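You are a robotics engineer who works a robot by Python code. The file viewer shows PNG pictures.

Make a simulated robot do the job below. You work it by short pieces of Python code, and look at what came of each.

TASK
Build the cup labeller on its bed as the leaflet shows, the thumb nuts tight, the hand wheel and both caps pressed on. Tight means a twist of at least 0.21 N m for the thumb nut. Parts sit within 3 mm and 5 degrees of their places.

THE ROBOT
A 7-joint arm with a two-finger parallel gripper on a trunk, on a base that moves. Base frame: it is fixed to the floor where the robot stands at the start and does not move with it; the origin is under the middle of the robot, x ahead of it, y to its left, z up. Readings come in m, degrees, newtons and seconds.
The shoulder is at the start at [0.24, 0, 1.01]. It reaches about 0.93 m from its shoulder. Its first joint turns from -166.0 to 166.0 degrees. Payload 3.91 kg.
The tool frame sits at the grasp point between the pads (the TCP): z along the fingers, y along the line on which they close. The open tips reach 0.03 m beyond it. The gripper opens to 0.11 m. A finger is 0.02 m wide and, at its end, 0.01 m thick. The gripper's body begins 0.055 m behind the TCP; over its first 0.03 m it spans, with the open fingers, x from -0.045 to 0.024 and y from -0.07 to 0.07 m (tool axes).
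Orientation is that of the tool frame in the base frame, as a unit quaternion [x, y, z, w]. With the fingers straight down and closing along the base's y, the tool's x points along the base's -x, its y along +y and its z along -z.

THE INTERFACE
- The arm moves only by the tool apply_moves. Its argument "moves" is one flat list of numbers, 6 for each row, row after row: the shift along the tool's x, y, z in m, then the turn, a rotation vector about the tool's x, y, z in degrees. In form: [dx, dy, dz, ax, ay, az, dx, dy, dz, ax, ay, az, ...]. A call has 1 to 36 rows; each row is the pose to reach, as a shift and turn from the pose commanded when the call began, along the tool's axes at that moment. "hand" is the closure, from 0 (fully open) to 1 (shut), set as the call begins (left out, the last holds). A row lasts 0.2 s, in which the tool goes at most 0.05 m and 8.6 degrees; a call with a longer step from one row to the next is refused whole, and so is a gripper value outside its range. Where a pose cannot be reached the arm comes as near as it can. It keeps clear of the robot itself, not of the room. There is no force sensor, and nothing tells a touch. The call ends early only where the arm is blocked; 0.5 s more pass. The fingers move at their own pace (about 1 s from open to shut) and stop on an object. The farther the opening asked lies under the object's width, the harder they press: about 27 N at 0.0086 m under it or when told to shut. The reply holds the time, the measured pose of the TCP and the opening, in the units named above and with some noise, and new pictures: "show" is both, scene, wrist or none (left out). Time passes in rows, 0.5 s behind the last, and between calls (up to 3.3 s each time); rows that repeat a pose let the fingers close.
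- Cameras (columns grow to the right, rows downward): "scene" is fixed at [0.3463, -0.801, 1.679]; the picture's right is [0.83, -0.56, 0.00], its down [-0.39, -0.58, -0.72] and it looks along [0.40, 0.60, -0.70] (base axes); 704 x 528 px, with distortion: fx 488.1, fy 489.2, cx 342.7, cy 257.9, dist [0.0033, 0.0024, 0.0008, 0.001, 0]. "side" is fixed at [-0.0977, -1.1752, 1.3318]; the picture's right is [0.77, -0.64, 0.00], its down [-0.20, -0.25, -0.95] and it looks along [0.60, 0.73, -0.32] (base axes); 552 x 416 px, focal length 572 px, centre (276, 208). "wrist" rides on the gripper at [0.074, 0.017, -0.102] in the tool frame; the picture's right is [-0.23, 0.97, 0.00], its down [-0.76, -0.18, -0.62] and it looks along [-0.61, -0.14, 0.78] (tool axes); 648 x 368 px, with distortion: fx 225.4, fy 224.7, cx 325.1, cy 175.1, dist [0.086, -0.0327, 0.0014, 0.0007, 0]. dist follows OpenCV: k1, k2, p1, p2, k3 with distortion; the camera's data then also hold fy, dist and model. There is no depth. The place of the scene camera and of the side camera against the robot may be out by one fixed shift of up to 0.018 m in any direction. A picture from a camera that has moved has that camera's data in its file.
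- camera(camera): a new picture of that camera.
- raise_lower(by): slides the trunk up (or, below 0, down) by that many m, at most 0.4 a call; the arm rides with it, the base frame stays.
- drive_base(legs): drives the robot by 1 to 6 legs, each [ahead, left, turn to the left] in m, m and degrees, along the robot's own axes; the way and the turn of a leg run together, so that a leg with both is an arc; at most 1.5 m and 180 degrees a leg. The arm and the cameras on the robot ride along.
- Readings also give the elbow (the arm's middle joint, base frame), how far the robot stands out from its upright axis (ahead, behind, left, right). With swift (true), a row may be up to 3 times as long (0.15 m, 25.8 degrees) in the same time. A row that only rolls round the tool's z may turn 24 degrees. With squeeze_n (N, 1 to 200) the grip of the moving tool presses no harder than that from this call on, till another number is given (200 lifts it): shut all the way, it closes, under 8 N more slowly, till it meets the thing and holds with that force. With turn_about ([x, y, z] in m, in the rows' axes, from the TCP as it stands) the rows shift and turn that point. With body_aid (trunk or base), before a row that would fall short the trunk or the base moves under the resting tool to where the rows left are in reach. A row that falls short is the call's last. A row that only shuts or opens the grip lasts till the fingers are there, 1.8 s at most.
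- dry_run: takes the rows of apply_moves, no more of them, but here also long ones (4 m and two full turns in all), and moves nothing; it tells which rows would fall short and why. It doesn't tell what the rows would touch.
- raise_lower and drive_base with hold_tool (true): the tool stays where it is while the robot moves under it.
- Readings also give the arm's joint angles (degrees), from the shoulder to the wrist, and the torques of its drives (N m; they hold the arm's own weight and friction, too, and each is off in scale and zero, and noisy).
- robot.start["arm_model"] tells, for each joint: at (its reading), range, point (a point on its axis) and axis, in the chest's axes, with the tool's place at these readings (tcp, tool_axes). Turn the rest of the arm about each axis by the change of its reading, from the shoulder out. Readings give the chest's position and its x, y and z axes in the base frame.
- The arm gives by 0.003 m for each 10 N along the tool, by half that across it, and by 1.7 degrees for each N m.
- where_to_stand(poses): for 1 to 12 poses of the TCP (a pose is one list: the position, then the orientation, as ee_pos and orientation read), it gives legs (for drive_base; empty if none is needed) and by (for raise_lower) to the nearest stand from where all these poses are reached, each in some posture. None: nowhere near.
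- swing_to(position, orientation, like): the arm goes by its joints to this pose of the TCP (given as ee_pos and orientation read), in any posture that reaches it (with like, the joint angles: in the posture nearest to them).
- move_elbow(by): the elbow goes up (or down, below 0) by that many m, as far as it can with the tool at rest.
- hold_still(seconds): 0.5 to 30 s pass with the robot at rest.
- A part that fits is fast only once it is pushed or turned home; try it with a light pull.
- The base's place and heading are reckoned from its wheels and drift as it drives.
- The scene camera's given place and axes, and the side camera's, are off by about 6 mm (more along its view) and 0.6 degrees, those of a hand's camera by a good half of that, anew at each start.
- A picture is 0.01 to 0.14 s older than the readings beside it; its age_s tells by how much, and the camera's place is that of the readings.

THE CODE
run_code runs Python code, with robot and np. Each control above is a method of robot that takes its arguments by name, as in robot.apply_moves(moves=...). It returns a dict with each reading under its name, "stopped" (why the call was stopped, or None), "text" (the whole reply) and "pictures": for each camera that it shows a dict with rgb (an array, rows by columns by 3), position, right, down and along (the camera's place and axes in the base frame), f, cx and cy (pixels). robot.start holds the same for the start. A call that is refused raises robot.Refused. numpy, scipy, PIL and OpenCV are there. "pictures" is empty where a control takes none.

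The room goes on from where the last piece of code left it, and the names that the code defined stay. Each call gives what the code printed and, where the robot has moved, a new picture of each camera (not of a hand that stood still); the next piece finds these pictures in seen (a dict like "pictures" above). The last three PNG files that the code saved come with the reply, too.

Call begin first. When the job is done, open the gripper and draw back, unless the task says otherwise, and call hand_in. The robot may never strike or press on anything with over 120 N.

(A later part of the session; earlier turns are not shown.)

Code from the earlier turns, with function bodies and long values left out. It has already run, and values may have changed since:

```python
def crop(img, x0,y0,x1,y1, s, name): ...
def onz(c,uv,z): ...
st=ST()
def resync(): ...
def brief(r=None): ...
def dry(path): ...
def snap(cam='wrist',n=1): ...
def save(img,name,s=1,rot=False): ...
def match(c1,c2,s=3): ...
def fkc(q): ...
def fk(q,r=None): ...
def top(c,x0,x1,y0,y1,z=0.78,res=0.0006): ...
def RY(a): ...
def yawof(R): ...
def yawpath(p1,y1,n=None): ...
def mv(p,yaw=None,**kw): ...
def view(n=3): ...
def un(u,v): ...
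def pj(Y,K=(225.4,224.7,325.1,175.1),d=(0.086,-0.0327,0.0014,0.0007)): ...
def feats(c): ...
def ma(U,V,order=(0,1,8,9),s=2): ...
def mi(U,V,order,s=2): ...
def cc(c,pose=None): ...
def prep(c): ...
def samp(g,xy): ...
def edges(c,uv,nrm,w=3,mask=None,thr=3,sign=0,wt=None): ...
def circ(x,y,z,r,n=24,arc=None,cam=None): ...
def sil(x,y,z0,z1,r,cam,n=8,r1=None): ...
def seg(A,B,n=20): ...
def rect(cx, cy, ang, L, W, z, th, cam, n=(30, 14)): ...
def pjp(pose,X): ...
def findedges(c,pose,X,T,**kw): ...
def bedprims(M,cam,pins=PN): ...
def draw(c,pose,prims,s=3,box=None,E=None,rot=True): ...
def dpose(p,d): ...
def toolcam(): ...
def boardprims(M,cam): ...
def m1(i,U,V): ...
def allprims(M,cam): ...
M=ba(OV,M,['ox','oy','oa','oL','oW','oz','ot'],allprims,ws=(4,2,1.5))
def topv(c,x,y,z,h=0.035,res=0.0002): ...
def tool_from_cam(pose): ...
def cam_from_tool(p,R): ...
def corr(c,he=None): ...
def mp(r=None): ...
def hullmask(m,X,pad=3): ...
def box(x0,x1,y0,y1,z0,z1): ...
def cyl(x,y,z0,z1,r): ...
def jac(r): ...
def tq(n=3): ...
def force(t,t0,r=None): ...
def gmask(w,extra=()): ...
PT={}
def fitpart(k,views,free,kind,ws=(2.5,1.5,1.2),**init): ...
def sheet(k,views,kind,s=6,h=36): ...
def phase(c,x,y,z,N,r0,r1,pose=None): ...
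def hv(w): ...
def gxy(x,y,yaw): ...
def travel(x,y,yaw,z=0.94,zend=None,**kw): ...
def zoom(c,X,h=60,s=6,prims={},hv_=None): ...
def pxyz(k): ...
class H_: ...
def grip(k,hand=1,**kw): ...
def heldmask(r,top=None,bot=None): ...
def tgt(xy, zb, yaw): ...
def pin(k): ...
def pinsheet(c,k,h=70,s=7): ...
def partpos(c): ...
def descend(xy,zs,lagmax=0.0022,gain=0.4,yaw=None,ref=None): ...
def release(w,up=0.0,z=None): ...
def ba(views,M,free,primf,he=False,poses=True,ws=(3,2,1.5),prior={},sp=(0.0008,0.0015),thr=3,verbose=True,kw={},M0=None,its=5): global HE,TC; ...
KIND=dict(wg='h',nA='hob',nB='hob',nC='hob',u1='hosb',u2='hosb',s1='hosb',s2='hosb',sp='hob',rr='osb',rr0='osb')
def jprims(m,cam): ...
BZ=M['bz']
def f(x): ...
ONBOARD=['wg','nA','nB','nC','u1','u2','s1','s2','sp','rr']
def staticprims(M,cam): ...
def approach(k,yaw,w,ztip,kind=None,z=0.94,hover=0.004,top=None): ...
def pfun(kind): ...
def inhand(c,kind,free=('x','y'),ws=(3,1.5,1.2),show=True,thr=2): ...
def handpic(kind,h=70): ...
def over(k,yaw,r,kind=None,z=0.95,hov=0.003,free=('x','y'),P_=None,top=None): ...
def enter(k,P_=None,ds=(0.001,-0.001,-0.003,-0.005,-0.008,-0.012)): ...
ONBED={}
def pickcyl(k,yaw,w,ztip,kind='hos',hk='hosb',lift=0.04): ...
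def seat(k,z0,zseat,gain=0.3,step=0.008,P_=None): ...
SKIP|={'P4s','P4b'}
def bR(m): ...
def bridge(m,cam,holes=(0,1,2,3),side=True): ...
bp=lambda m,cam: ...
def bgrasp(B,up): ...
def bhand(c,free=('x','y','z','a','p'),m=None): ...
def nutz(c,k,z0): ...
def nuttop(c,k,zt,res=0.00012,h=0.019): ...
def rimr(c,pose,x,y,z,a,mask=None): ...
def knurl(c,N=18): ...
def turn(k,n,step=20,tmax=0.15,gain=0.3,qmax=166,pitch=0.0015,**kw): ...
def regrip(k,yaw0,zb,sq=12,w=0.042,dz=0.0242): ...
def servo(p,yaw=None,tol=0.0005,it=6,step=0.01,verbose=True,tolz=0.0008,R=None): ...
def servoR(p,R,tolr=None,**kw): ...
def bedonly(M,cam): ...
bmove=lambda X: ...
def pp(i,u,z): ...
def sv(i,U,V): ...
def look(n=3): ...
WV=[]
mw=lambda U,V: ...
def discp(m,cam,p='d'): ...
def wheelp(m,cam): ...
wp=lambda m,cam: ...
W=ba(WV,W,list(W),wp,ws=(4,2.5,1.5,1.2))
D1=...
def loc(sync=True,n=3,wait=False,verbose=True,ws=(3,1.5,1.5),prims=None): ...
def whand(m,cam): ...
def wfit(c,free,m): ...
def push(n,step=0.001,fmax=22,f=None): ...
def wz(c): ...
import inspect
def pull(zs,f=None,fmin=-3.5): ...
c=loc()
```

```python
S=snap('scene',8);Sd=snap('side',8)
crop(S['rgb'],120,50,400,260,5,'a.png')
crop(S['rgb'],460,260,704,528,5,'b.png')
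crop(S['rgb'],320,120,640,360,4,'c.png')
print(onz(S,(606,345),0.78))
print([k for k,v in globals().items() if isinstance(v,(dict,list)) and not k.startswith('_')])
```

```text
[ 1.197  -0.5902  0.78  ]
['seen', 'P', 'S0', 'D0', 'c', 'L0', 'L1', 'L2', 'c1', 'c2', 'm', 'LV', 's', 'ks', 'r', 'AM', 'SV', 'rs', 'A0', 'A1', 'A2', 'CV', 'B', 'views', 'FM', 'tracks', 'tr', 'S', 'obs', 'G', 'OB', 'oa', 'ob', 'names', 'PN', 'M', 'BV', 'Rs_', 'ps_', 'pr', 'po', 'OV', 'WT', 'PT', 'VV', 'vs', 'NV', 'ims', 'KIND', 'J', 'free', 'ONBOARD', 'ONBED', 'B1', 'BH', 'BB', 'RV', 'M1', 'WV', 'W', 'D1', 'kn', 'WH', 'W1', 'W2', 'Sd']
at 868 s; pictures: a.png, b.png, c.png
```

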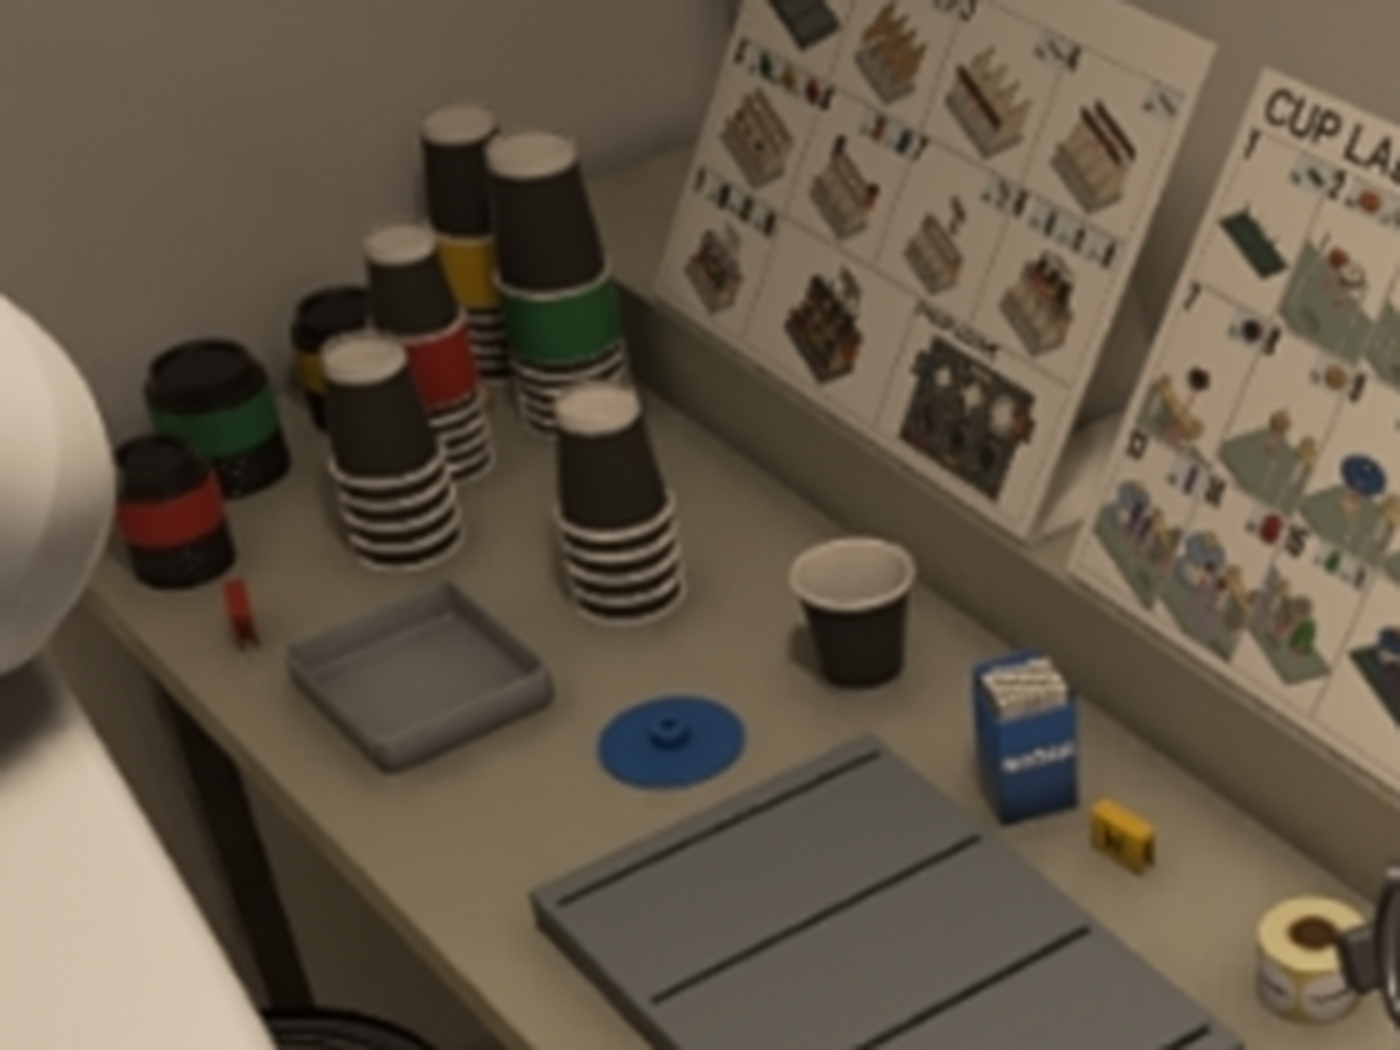

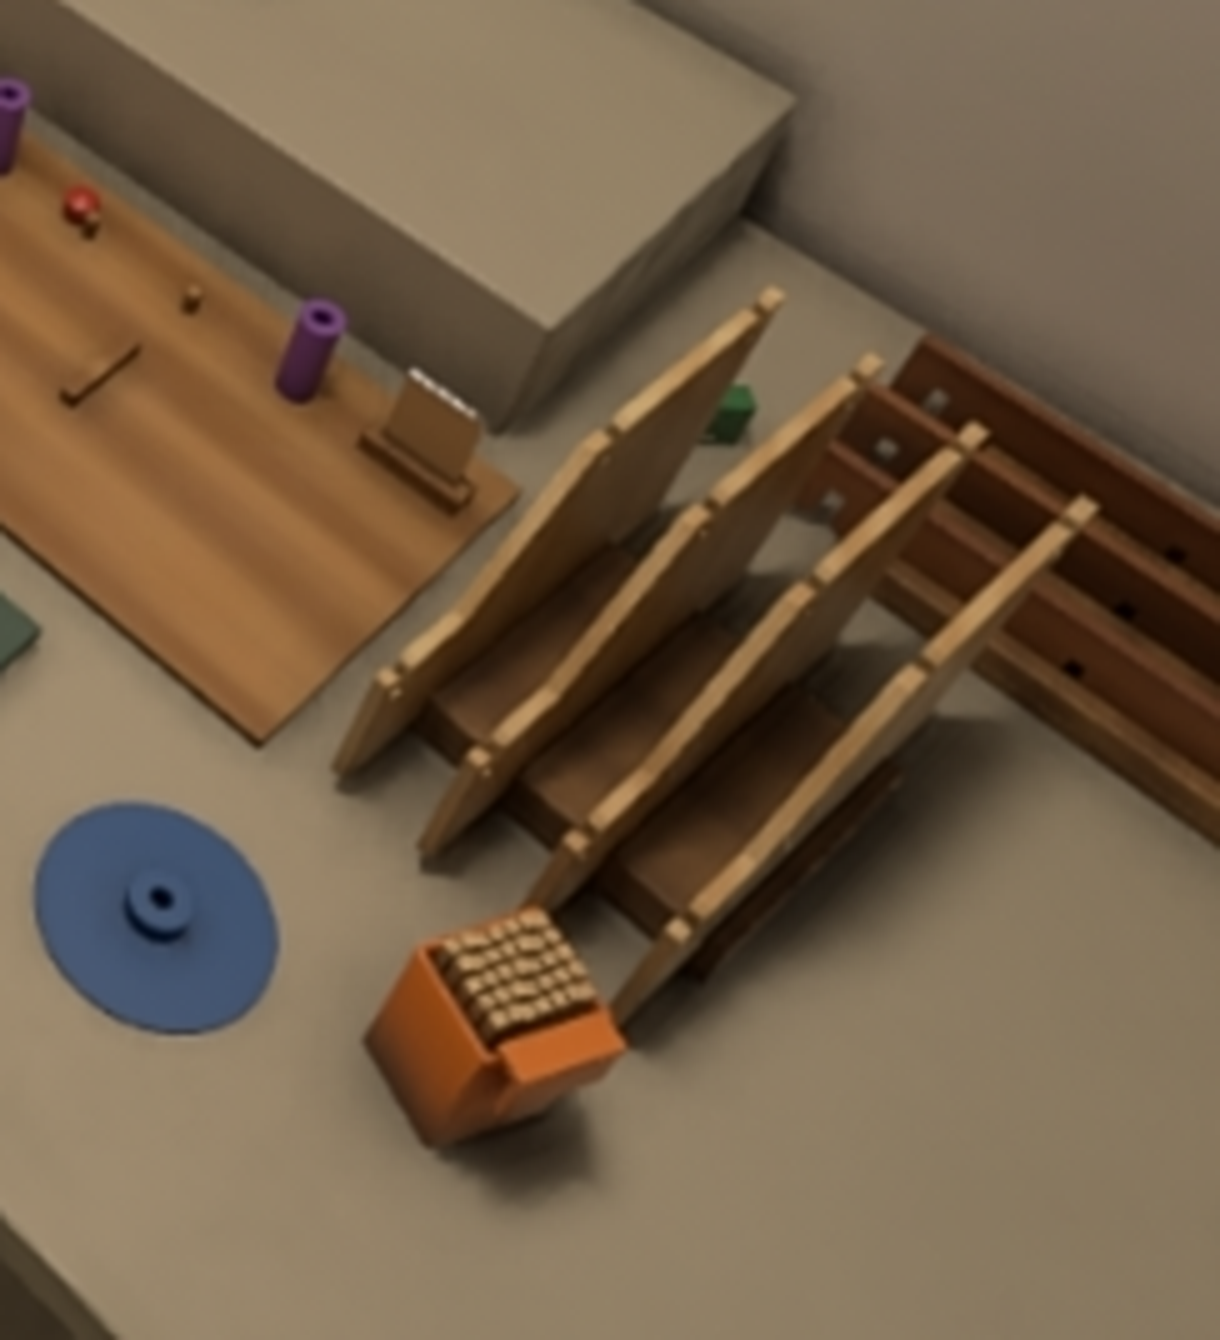

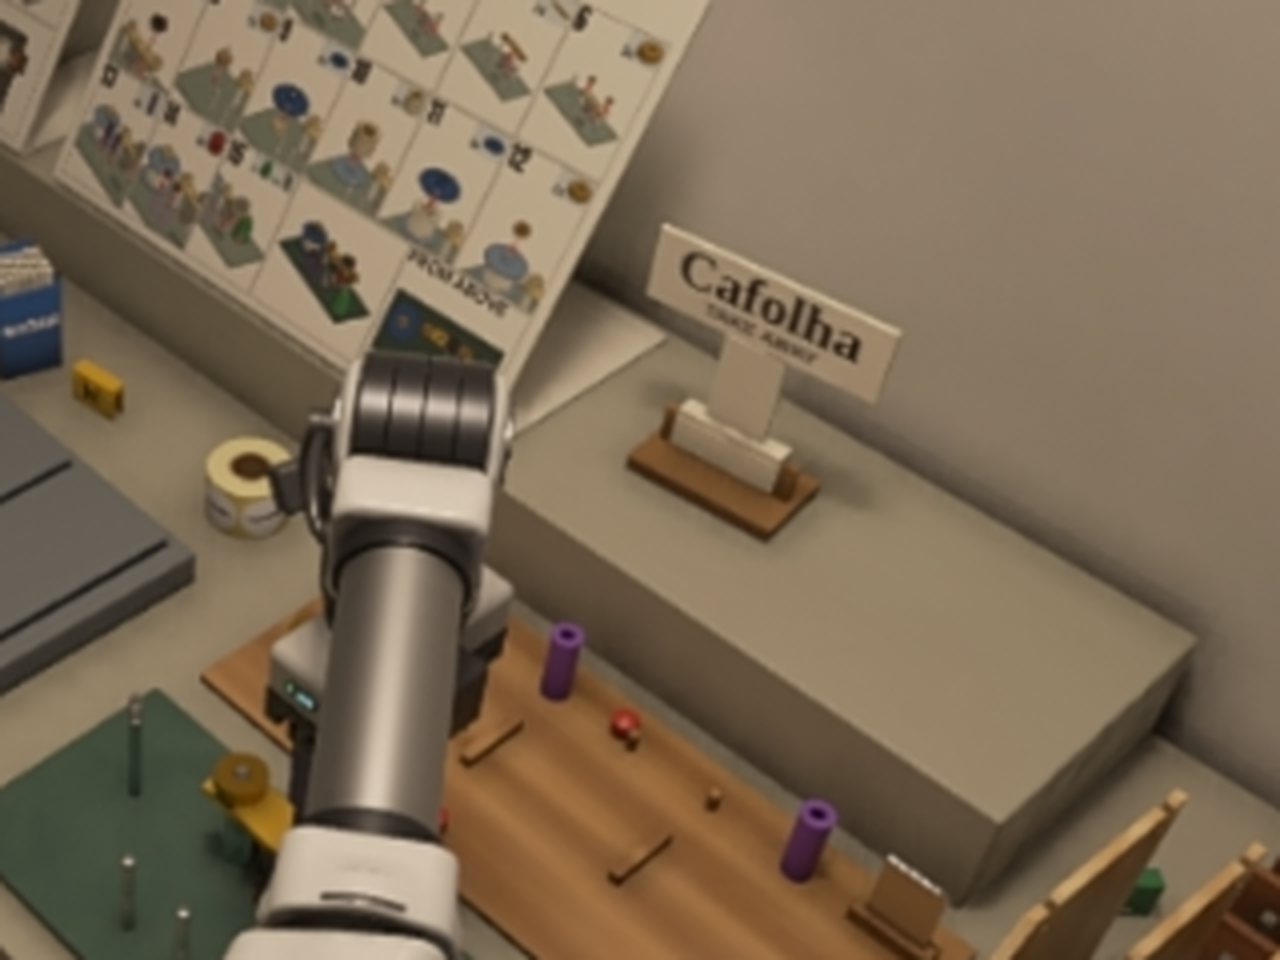

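```python
S=snap('scene',16)
im=np.clip(S['rgb'].astype(float)*1.6,0,255).astype(np.uint8)
crop(im,190,105,250,165,18,'a.png')
print(onz(S,(217.5,131),0.78))
for n,uv in dict(st1=(245,165),st2=(200,154),red=(208,139),green=(235,130),yel=(215,121),lidy=(190,130),lidg=(167,143),lidr=(157,162),cup=(292,183)).items(): print(n,onz(S,uv,0.775))
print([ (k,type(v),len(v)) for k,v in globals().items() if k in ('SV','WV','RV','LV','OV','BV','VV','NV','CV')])
for i,c in enumerate(WV if isinstance(WV,list) else []): print(i,np.round(c['position'],3),np.round(c['along'],2))
```

```text
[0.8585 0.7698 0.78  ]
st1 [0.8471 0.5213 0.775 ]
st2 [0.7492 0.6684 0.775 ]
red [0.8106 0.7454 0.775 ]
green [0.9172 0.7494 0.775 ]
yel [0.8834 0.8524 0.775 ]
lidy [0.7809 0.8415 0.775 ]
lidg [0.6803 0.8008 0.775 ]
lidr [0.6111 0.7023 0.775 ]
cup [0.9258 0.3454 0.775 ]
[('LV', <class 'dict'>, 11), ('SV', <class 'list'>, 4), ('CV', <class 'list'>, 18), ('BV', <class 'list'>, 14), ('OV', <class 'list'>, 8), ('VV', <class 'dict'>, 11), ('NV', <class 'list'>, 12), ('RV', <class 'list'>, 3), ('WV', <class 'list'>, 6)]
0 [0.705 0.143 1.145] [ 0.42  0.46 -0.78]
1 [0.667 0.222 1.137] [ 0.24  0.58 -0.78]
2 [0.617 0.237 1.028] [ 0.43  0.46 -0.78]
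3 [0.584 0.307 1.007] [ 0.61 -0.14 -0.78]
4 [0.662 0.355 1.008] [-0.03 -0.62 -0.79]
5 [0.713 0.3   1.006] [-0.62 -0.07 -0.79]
at 868 s; pictures: a.png
```

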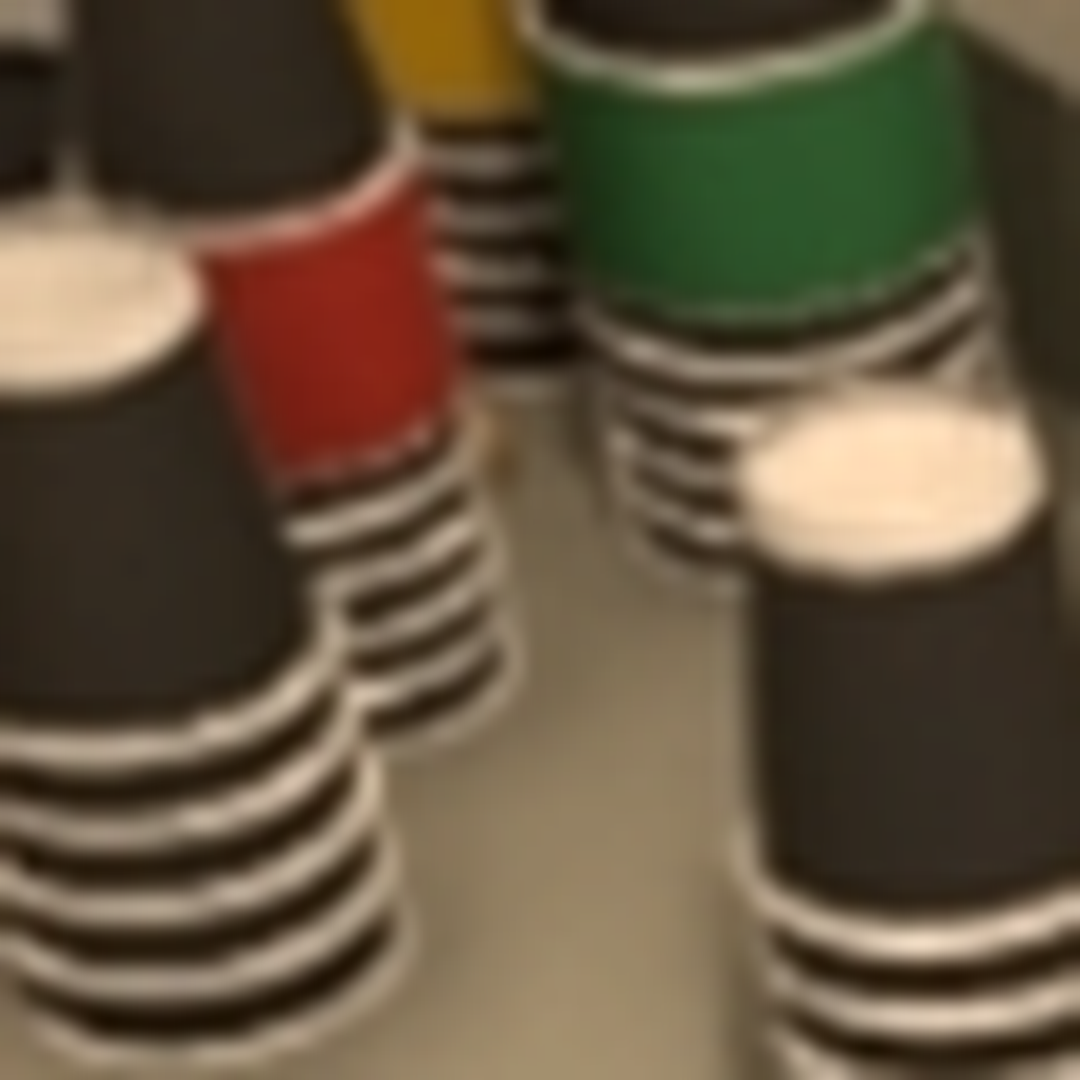

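```python
r=robot.hold_still(seconds=0.5);print(r['text'])
ims=[c['rgb'][::-1,::-1] for c in WV]
save(np.vstack([np.hstack(ims[0:2]),np.hstack(ims[2:4]),np.hstack(ims[4:6])]),'a.png',1.3)
```

```text
t: 868.3
ee_pos: [0.7843, -0.3791, 0.9489]
orientation: [0.669, 0.743, -0.002, -0.002]
width: 0.0662
joint angles: [77.1, 97.2, -78.6, 121.0, -77.7, 96.2, -51.3]
joint torques: [0.2, 12.74, 7.2, -1.06, -0.13, -0.1, -0.07]
elbow: [0.508, -0.6066, 1.1115]
trunk travel left (down, up): [-0.576, 0.106]
robot x, y, heading: [0.1551, -0.2616, -0.8]
stands out: [0.687, 0.34, 0.34, 0.409]
chest position: [0.2978, -0.263, 1.0598]
chest axes: [[0.9999, -0.0115, 0.0], [0.0115, 0.9999, 0.0], [0.0, 0.0, 1.0]]
at 868 s; pictures: scene, wrist, side, a.png
```

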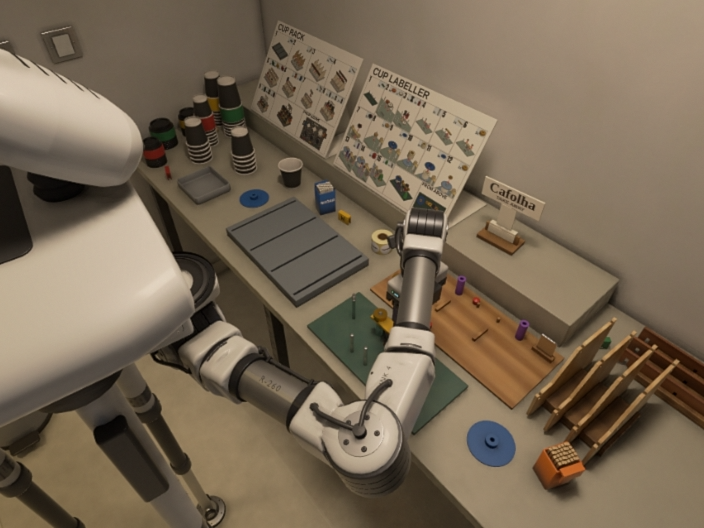

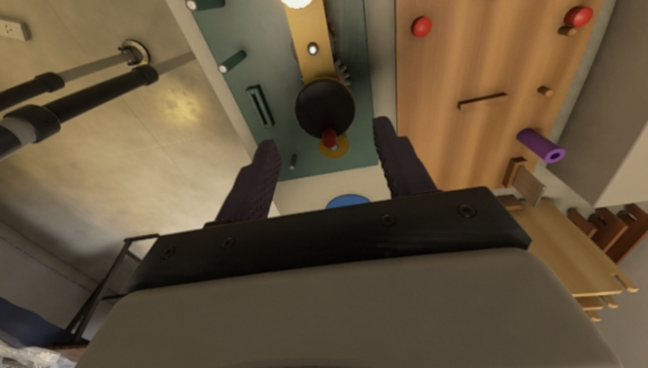

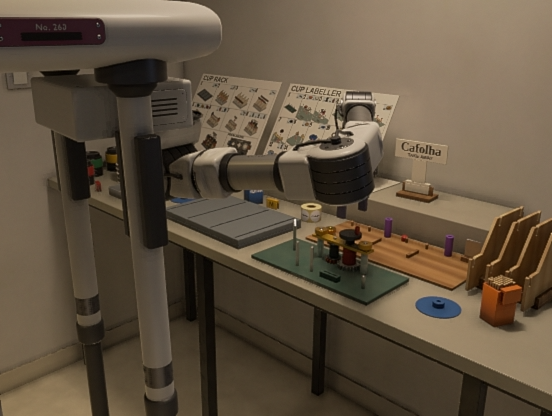

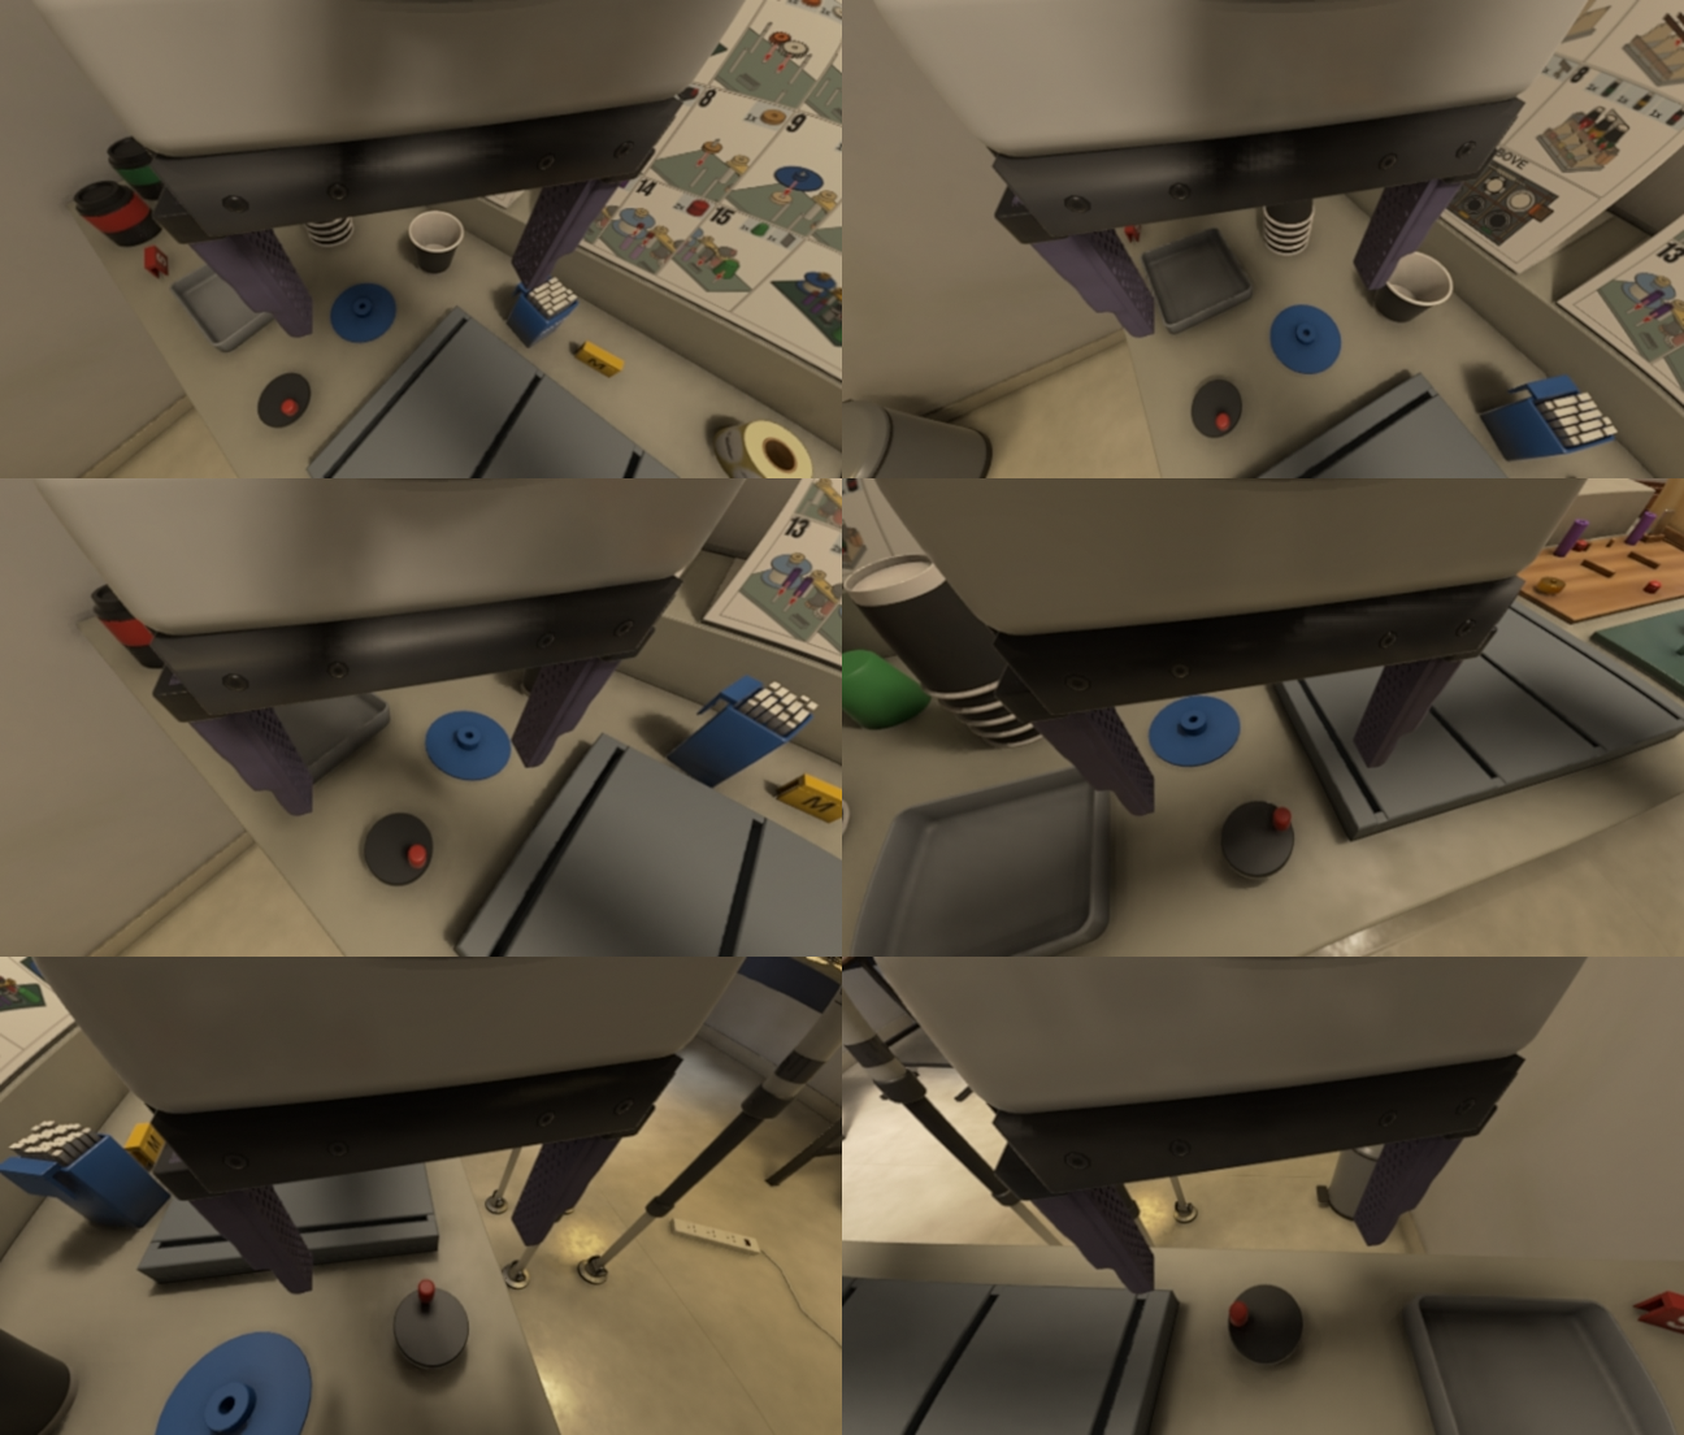

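```python
def wv(i,U,V):
    U=U/1.3-648*(i%2);V=V/1.3-368*(i//2);return cc(WV[i]),(647-U,367-V)
for n,(i,U,V) in dict(f1=(4,497,1205),f2=(4,516,1277),f3=(4,592,1272),f4=(5,1185,1213),ped=(5,1322,1200),binL=(5,1335,1213),binF=(5,1355,1220),skirt=(5,1415,1248),bin1=(1,990,450),bin2=(1,975,430),sk1=(1,1125,345),sk2=(1,940,418)).items():
    print(n,onz(*wv(i,U,V),0.01))
print('wall/table corner',onz(*wv(2,80,625),0.775),onz(*wv(0,75,205),0.775))
print(WV[4]['r']['robot x, y, heading'])
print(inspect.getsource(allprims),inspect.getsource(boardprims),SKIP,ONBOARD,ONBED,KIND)
print(M);print(PT);print(W);print(D1)
```

```text
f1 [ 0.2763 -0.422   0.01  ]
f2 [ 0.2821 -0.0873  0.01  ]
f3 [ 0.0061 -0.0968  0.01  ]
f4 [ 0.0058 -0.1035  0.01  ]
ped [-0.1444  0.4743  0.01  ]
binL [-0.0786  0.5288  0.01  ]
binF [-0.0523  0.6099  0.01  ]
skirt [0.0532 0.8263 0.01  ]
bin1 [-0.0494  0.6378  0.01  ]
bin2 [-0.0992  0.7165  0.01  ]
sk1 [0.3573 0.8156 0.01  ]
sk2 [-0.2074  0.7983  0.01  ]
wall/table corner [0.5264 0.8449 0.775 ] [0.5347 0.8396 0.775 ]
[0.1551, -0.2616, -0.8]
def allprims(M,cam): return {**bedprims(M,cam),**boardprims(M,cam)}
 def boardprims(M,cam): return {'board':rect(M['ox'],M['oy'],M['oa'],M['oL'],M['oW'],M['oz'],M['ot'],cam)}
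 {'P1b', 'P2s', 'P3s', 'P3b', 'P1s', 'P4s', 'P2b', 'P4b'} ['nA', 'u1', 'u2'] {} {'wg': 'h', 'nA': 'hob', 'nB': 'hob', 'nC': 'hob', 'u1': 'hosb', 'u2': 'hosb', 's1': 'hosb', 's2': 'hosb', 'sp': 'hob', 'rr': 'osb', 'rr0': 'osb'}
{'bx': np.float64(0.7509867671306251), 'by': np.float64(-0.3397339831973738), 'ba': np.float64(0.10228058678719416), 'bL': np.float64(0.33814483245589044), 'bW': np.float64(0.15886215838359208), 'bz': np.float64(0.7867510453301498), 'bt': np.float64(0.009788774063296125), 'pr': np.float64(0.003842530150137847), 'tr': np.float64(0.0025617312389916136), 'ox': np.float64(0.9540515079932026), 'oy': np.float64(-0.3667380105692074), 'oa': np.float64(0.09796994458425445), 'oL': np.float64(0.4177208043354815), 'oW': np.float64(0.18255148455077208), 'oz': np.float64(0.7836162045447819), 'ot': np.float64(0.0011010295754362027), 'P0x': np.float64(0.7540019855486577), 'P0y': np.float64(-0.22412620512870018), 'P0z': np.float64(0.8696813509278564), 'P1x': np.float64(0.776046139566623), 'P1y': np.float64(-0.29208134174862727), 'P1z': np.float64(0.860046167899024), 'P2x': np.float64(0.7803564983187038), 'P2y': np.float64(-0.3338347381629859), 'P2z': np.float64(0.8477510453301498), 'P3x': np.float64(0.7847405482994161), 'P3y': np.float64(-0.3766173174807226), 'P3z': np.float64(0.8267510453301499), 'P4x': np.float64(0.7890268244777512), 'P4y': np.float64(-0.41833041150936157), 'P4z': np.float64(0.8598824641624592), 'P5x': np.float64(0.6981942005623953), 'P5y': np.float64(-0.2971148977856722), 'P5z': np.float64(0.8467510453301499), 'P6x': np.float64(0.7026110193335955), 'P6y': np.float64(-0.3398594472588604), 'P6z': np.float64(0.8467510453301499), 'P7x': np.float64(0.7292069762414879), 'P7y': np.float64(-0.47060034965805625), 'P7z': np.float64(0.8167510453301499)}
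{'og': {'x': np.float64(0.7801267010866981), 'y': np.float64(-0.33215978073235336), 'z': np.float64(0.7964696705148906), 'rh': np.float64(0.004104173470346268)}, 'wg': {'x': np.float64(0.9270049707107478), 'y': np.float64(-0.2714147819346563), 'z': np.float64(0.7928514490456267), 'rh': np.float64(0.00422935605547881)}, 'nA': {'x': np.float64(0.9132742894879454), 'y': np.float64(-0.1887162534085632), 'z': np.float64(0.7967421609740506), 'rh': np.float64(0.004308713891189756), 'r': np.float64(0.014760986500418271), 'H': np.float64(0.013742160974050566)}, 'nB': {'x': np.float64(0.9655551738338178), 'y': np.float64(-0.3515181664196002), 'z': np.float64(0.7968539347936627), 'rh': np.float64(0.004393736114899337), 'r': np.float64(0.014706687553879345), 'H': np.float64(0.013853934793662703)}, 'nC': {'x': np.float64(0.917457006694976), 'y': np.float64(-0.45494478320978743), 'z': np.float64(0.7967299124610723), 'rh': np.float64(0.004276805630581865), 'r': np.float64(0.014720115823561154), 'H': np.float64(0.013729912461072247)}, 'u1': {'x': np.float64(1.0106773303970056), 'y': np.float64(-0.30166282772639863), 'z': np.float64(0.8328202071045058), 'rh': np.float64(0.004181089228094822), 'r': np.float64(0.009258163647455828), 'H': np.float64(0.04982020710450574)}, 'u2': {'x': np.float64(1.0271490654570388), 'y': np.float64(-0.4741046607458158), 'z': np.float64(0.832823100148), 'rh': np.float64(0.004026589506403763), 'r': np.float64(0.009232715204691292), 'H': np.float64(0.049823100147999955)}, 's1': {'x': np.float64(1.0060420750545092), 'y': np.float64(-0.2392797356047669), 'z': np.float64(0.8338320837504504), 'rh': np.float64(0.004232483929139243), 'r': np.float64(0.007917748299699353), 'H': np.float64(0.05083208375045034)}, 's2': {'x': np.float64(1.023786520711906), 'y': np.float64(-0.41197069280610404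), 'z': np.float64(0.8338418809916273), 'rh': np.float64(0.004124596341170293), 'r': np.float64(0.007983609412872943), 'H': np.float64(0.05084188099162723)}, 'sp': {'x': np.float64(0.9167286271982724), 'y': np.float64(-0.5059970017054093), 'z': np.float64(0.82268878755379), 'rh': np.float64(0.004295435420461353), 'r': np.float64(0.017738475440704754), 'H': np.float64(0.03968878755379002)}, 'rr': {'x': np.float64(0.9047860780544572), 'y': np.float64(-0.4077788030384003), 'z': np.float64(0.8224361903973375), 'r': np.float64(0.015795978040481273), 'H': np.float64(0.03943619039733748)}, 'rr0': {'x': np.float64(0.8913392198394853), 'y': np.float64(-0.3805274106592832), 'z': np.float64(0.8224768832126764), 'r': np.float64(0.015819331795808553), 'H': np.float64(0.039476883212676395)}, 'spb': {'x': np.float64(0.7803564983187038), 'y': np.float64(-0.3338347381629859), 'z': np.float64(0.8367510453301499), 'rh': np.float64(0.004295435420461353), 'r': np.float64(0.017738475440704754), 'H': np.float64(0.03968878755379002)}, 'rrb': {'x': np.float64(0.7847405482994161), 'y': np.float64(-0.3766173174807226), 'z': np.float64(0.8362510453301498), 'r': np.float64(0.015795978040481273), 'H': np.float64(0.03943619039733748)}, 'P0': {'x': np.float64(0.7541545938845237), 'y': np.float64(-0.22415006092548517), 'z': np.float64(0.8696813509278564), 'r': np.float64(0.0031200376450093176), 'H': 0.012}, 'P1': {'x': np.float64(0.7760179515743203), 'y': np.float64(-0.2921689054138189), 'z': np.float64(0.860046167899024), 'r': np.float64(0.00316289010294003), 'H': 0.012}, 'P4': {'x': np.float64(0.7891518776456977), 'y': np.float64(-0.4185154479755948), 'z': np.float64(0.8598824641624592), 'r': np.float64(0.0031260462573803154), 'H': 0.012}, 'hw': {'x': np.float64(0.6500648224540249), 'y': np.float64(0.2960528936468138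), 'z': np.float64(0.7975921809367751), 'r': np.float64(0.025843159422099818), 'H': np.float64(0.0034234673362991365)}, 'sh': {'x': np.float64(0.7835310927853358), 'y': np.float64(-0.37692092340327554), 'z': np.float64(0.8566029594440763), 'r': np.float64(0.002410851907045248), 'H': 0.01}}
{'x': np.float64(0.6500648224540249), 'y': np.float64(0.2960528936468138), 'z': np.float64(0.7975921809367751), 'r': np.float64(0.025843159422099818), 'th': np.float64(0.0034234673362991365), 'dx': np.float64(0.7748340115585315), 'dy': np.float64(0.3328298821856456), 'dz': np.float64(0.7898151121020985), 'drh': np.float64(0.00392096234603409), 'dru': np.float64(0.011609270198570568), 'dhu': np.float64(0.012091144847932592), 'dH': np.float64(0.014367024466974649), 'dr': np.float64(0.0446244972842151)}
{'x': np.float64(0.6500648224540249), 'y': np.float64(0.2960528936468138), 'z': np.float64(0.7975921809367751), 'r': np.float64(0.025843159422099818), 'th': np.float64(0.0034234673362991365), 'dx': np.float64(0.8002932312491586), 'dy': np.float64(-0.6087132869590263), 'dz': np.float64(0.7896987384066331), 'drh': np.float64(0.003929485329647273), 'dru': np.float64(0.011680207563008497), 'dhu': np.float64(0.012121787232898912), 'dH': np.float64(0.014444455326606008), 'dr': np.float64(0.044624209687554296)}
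at 868 s; pictures: none, as the robot has not moved
```

```python
mv([0.785,-0.378,1.02],quiet=True)
mv([0.72,-0.26,1.10],-20)
r=robot.raise_lower(by=0.07);st.r=r;resync();brief()
r=robot.drive_base(legs=[[0.025,0.55,0]]);st.r=r;resync();print(r['text'])
```

```text
t 871.8 p [ 0.7174 -0.2594  1.1015] err mm [-2.6  0.6  1.5] deg [ 0.1 -0.5 -0. ] w 0.0662 q [66.3, 108.0, -56.4, 123.6, -55.7, 105.2, -93.1] 
t 873.2 p [ 0.7199 -0.2575  1.1711] err mm [0. 0. 0.] deg [0. 0. 0.] w 0.0662 q [66.3, 108.1, -56.4, 123.5, -55.6, 105.2, -93.0] 
t: 877.8
ee_pos: [0.7502, 0.2983, 1.1722]
orientation: [0.175, 0.985, 0.001, 0.004]
width: 0.0662
joint angles: [66.2, 108.2, -56.4, 123.4, -55.6, 105.2, -93.0]
joint torques: [0.39, 11.14, 5.55, -3.64, -0.16, -0.07, -0.06]
elbow: [0.5892, -0.0067, 1.2629]
trunk travel left (down, up): [-0.645, 0.037]
robot x, y, heading: [0.1891, 0.2947, -0.6]
stands out: [0.608, 0.34, 0.34, 0.359]
chest position: [0.3286, 0.2954, 1.1311]
chest axes: [[0.9999, -0.011, 0.0003], [0.011, 0.9999, -0.001], [-0.0003, 0.0011, 1.0]]
at 878 s; pictures: scene, wrist, side
```

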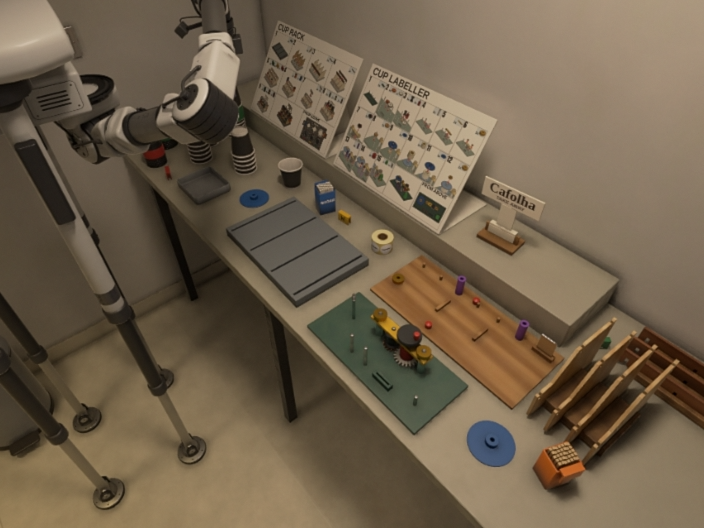

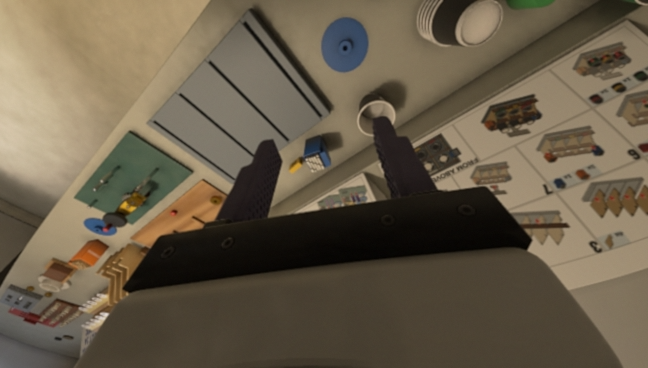

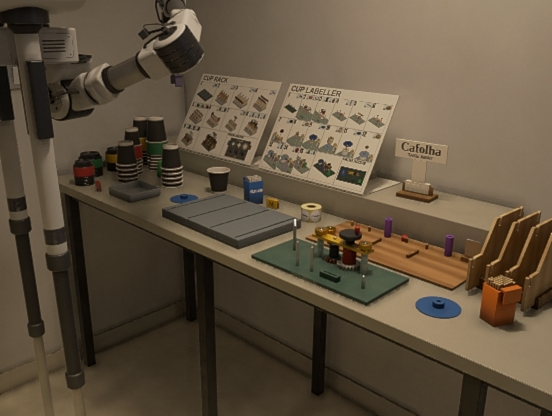

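```python
st.yaw=yawof(st.R);print(st.yaw)
KV=[]
mv([0.76,0.55,1.16],30,hand=0);st.mask=gmask(st.r['width']);KV.append(look())
dry(([0.82,0.70,1.15],RY(30)))
mv([0.82,0.70,1.15],30);KV.append(look())
save(KV[0]['rgb'],'a.png',2,rot=True);save(KV[1]['rgb'],'b.png',2,rot=True);print(st.r['elbow'])
```

```text
-20.149391205855846
t 879.9 p [0.7611 0.5492 1.1612] err mm [ 1.1 -0.8  1.2] deg [0.1 0.  0. ] w 0.1096 q [21.7, 112.5, -69.3, 107.7, -61.7, 101.1, -117.6] 
every row is in reach
t 881.8 p [0.8182 0.6982 1.1516] err mm [-1.8 -1.8  1.6] deg [-0.2  0.2 -0.2] w 0.1096 q [-5.5, 112.2, -82.3, 76.8, -69.5, 102.1, -124.6] 
[0.7562, 0.3515, 1.27]
at 882 s; pictures: scene, wrist, side, a.png, b.png
```

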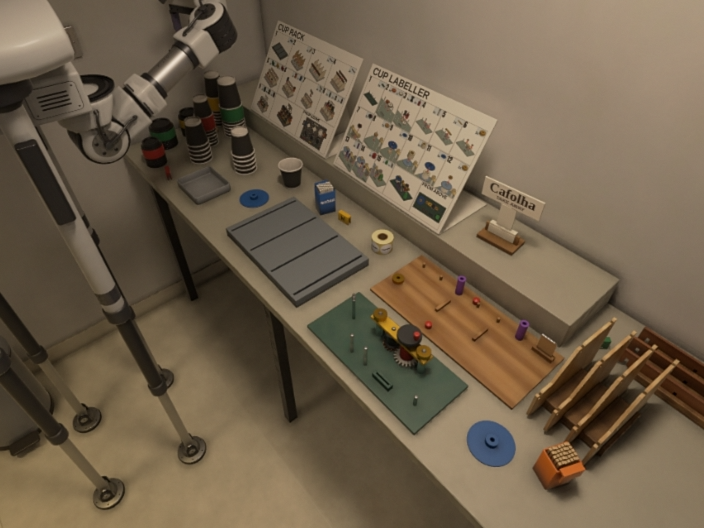

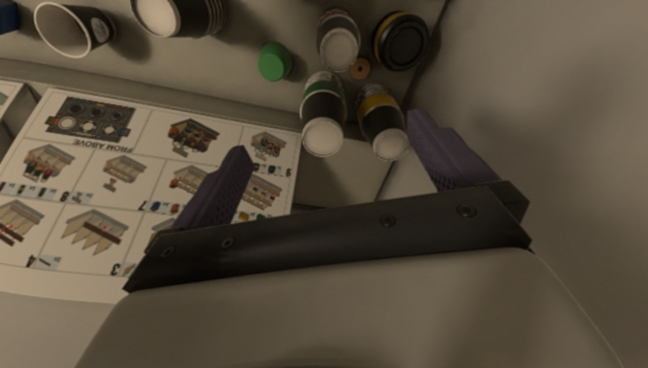

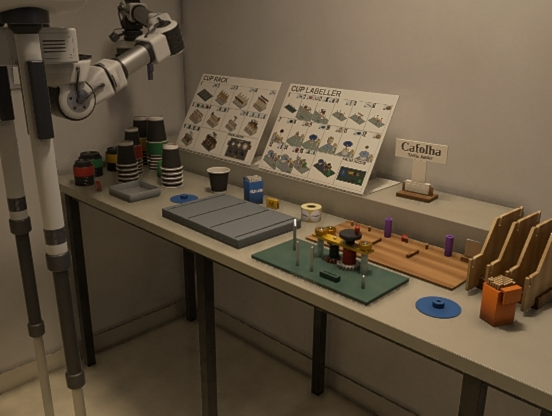

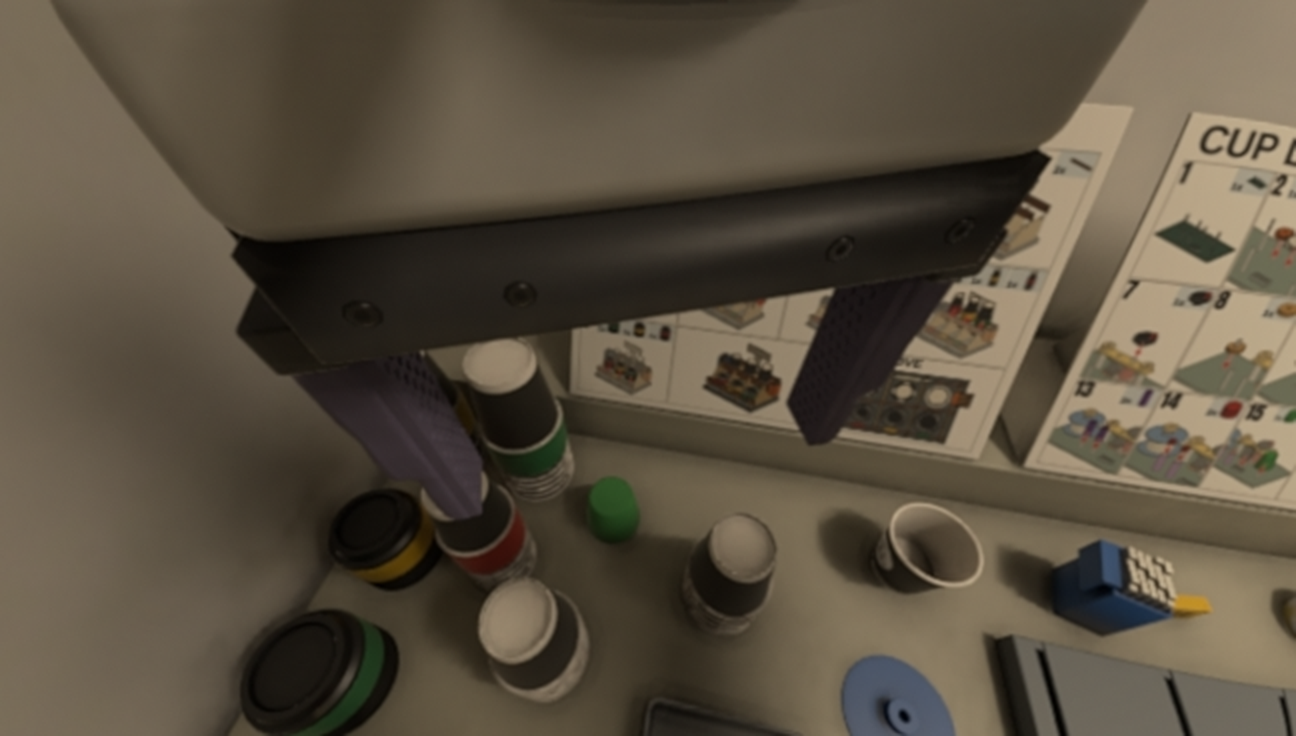

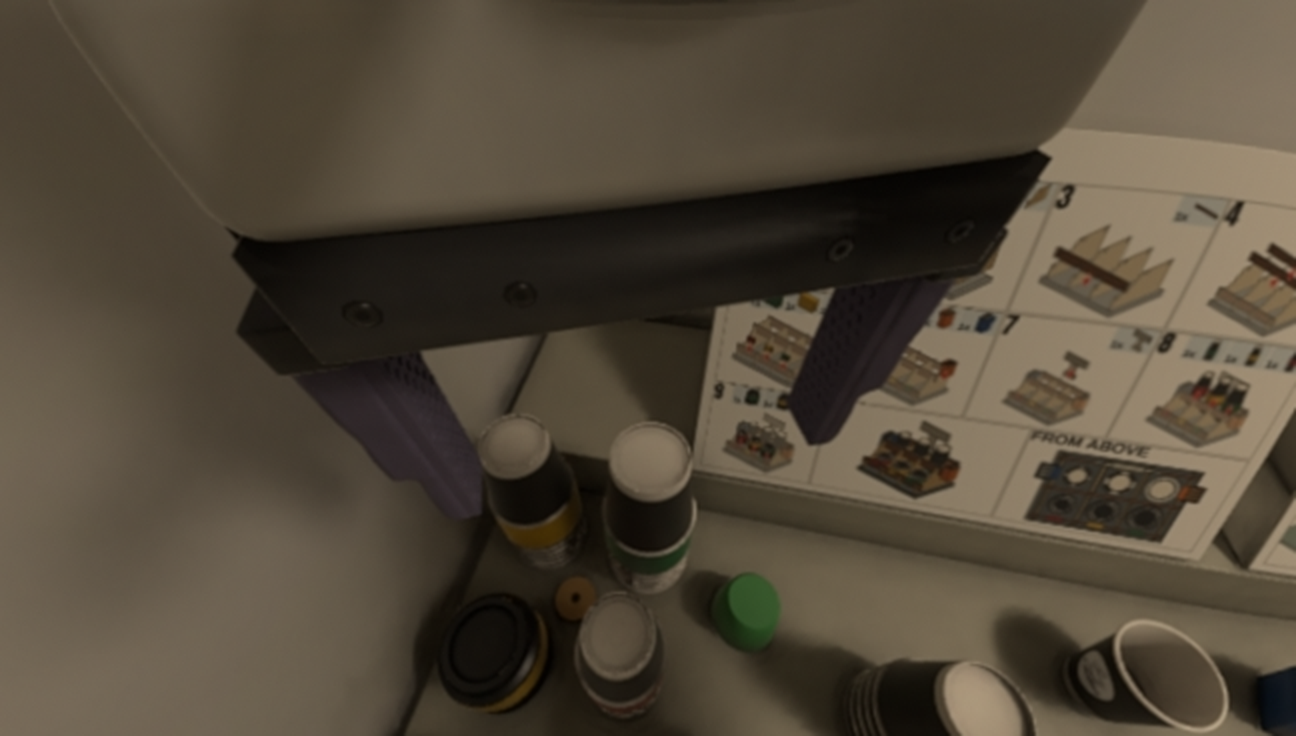

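```python
for p,y in [([0.87,0.72,1.15],15),([0.80,0.75,1.13],0),([0.74,0.73,1.12],0),([0.84,0.66,1.13],60),([0.72,0.62,1.10],45)]:
    mv(p,y);KV.append(look(5))
def br(im,g=1.5): return np.clip(im.astype(float)*g,0,255).astype(np.uint8)
ims=[br(c['rgb'][:200][::-1,::-1]) for c in KV]
save(np.vstack(ims[1:4]),'a.png',2.2);save(np.vstack(ims[4:7]),'b.png',2.2)
```

```text
t 883.0 p [0.8697 0.7204 1.1522] err mm [-0.3  0.4  2.2] deg [-0.1  0.6  0.1] w 0.1096 q [-12.0, 111.7, -86.8, 61.0, -71.7, 103.2, -119.9] 
t 884.6 p [0.8005 0.7506 1.1303] err mm [0.5 0.6 0.3] deg [-0.1 -0.1 -0.2] w 0.1096 q [-13.3, 112.1, -87.4, 71.7, -69.6, 99.1, -93.3] 
t 886.4 p [0.7413 0.7295 1.121 ] err mm [ 1.3 -0.5  1. ] deg [ 0.  -0.  -0.1] w 0.1096 q [-8.4, 113.4, -85.3, 86.8, -66.7, 95.6, -83.2] 
t 889.6 p [0.8418 0.6613 1.1304] err mm [1.8 1.3 0.4] deg [ 0.1 -0.1  0.2] w 0.1096 q [0.7, 107.3, -78.8, 81.9, -74.0, 103.1, -156.0] 
t 891.5 p [0.7189 0.6226 1.0988] err mm [-1.1  2.6 -1.2] deg [ 0.1 -0.1  0.2] w 0.1096 q [9.2, 108.6, -76.1, 109.6, -67.8, 96.1, -122.0]
at 892 s; pictures: scene, wrist, side, a.png, b.png
```

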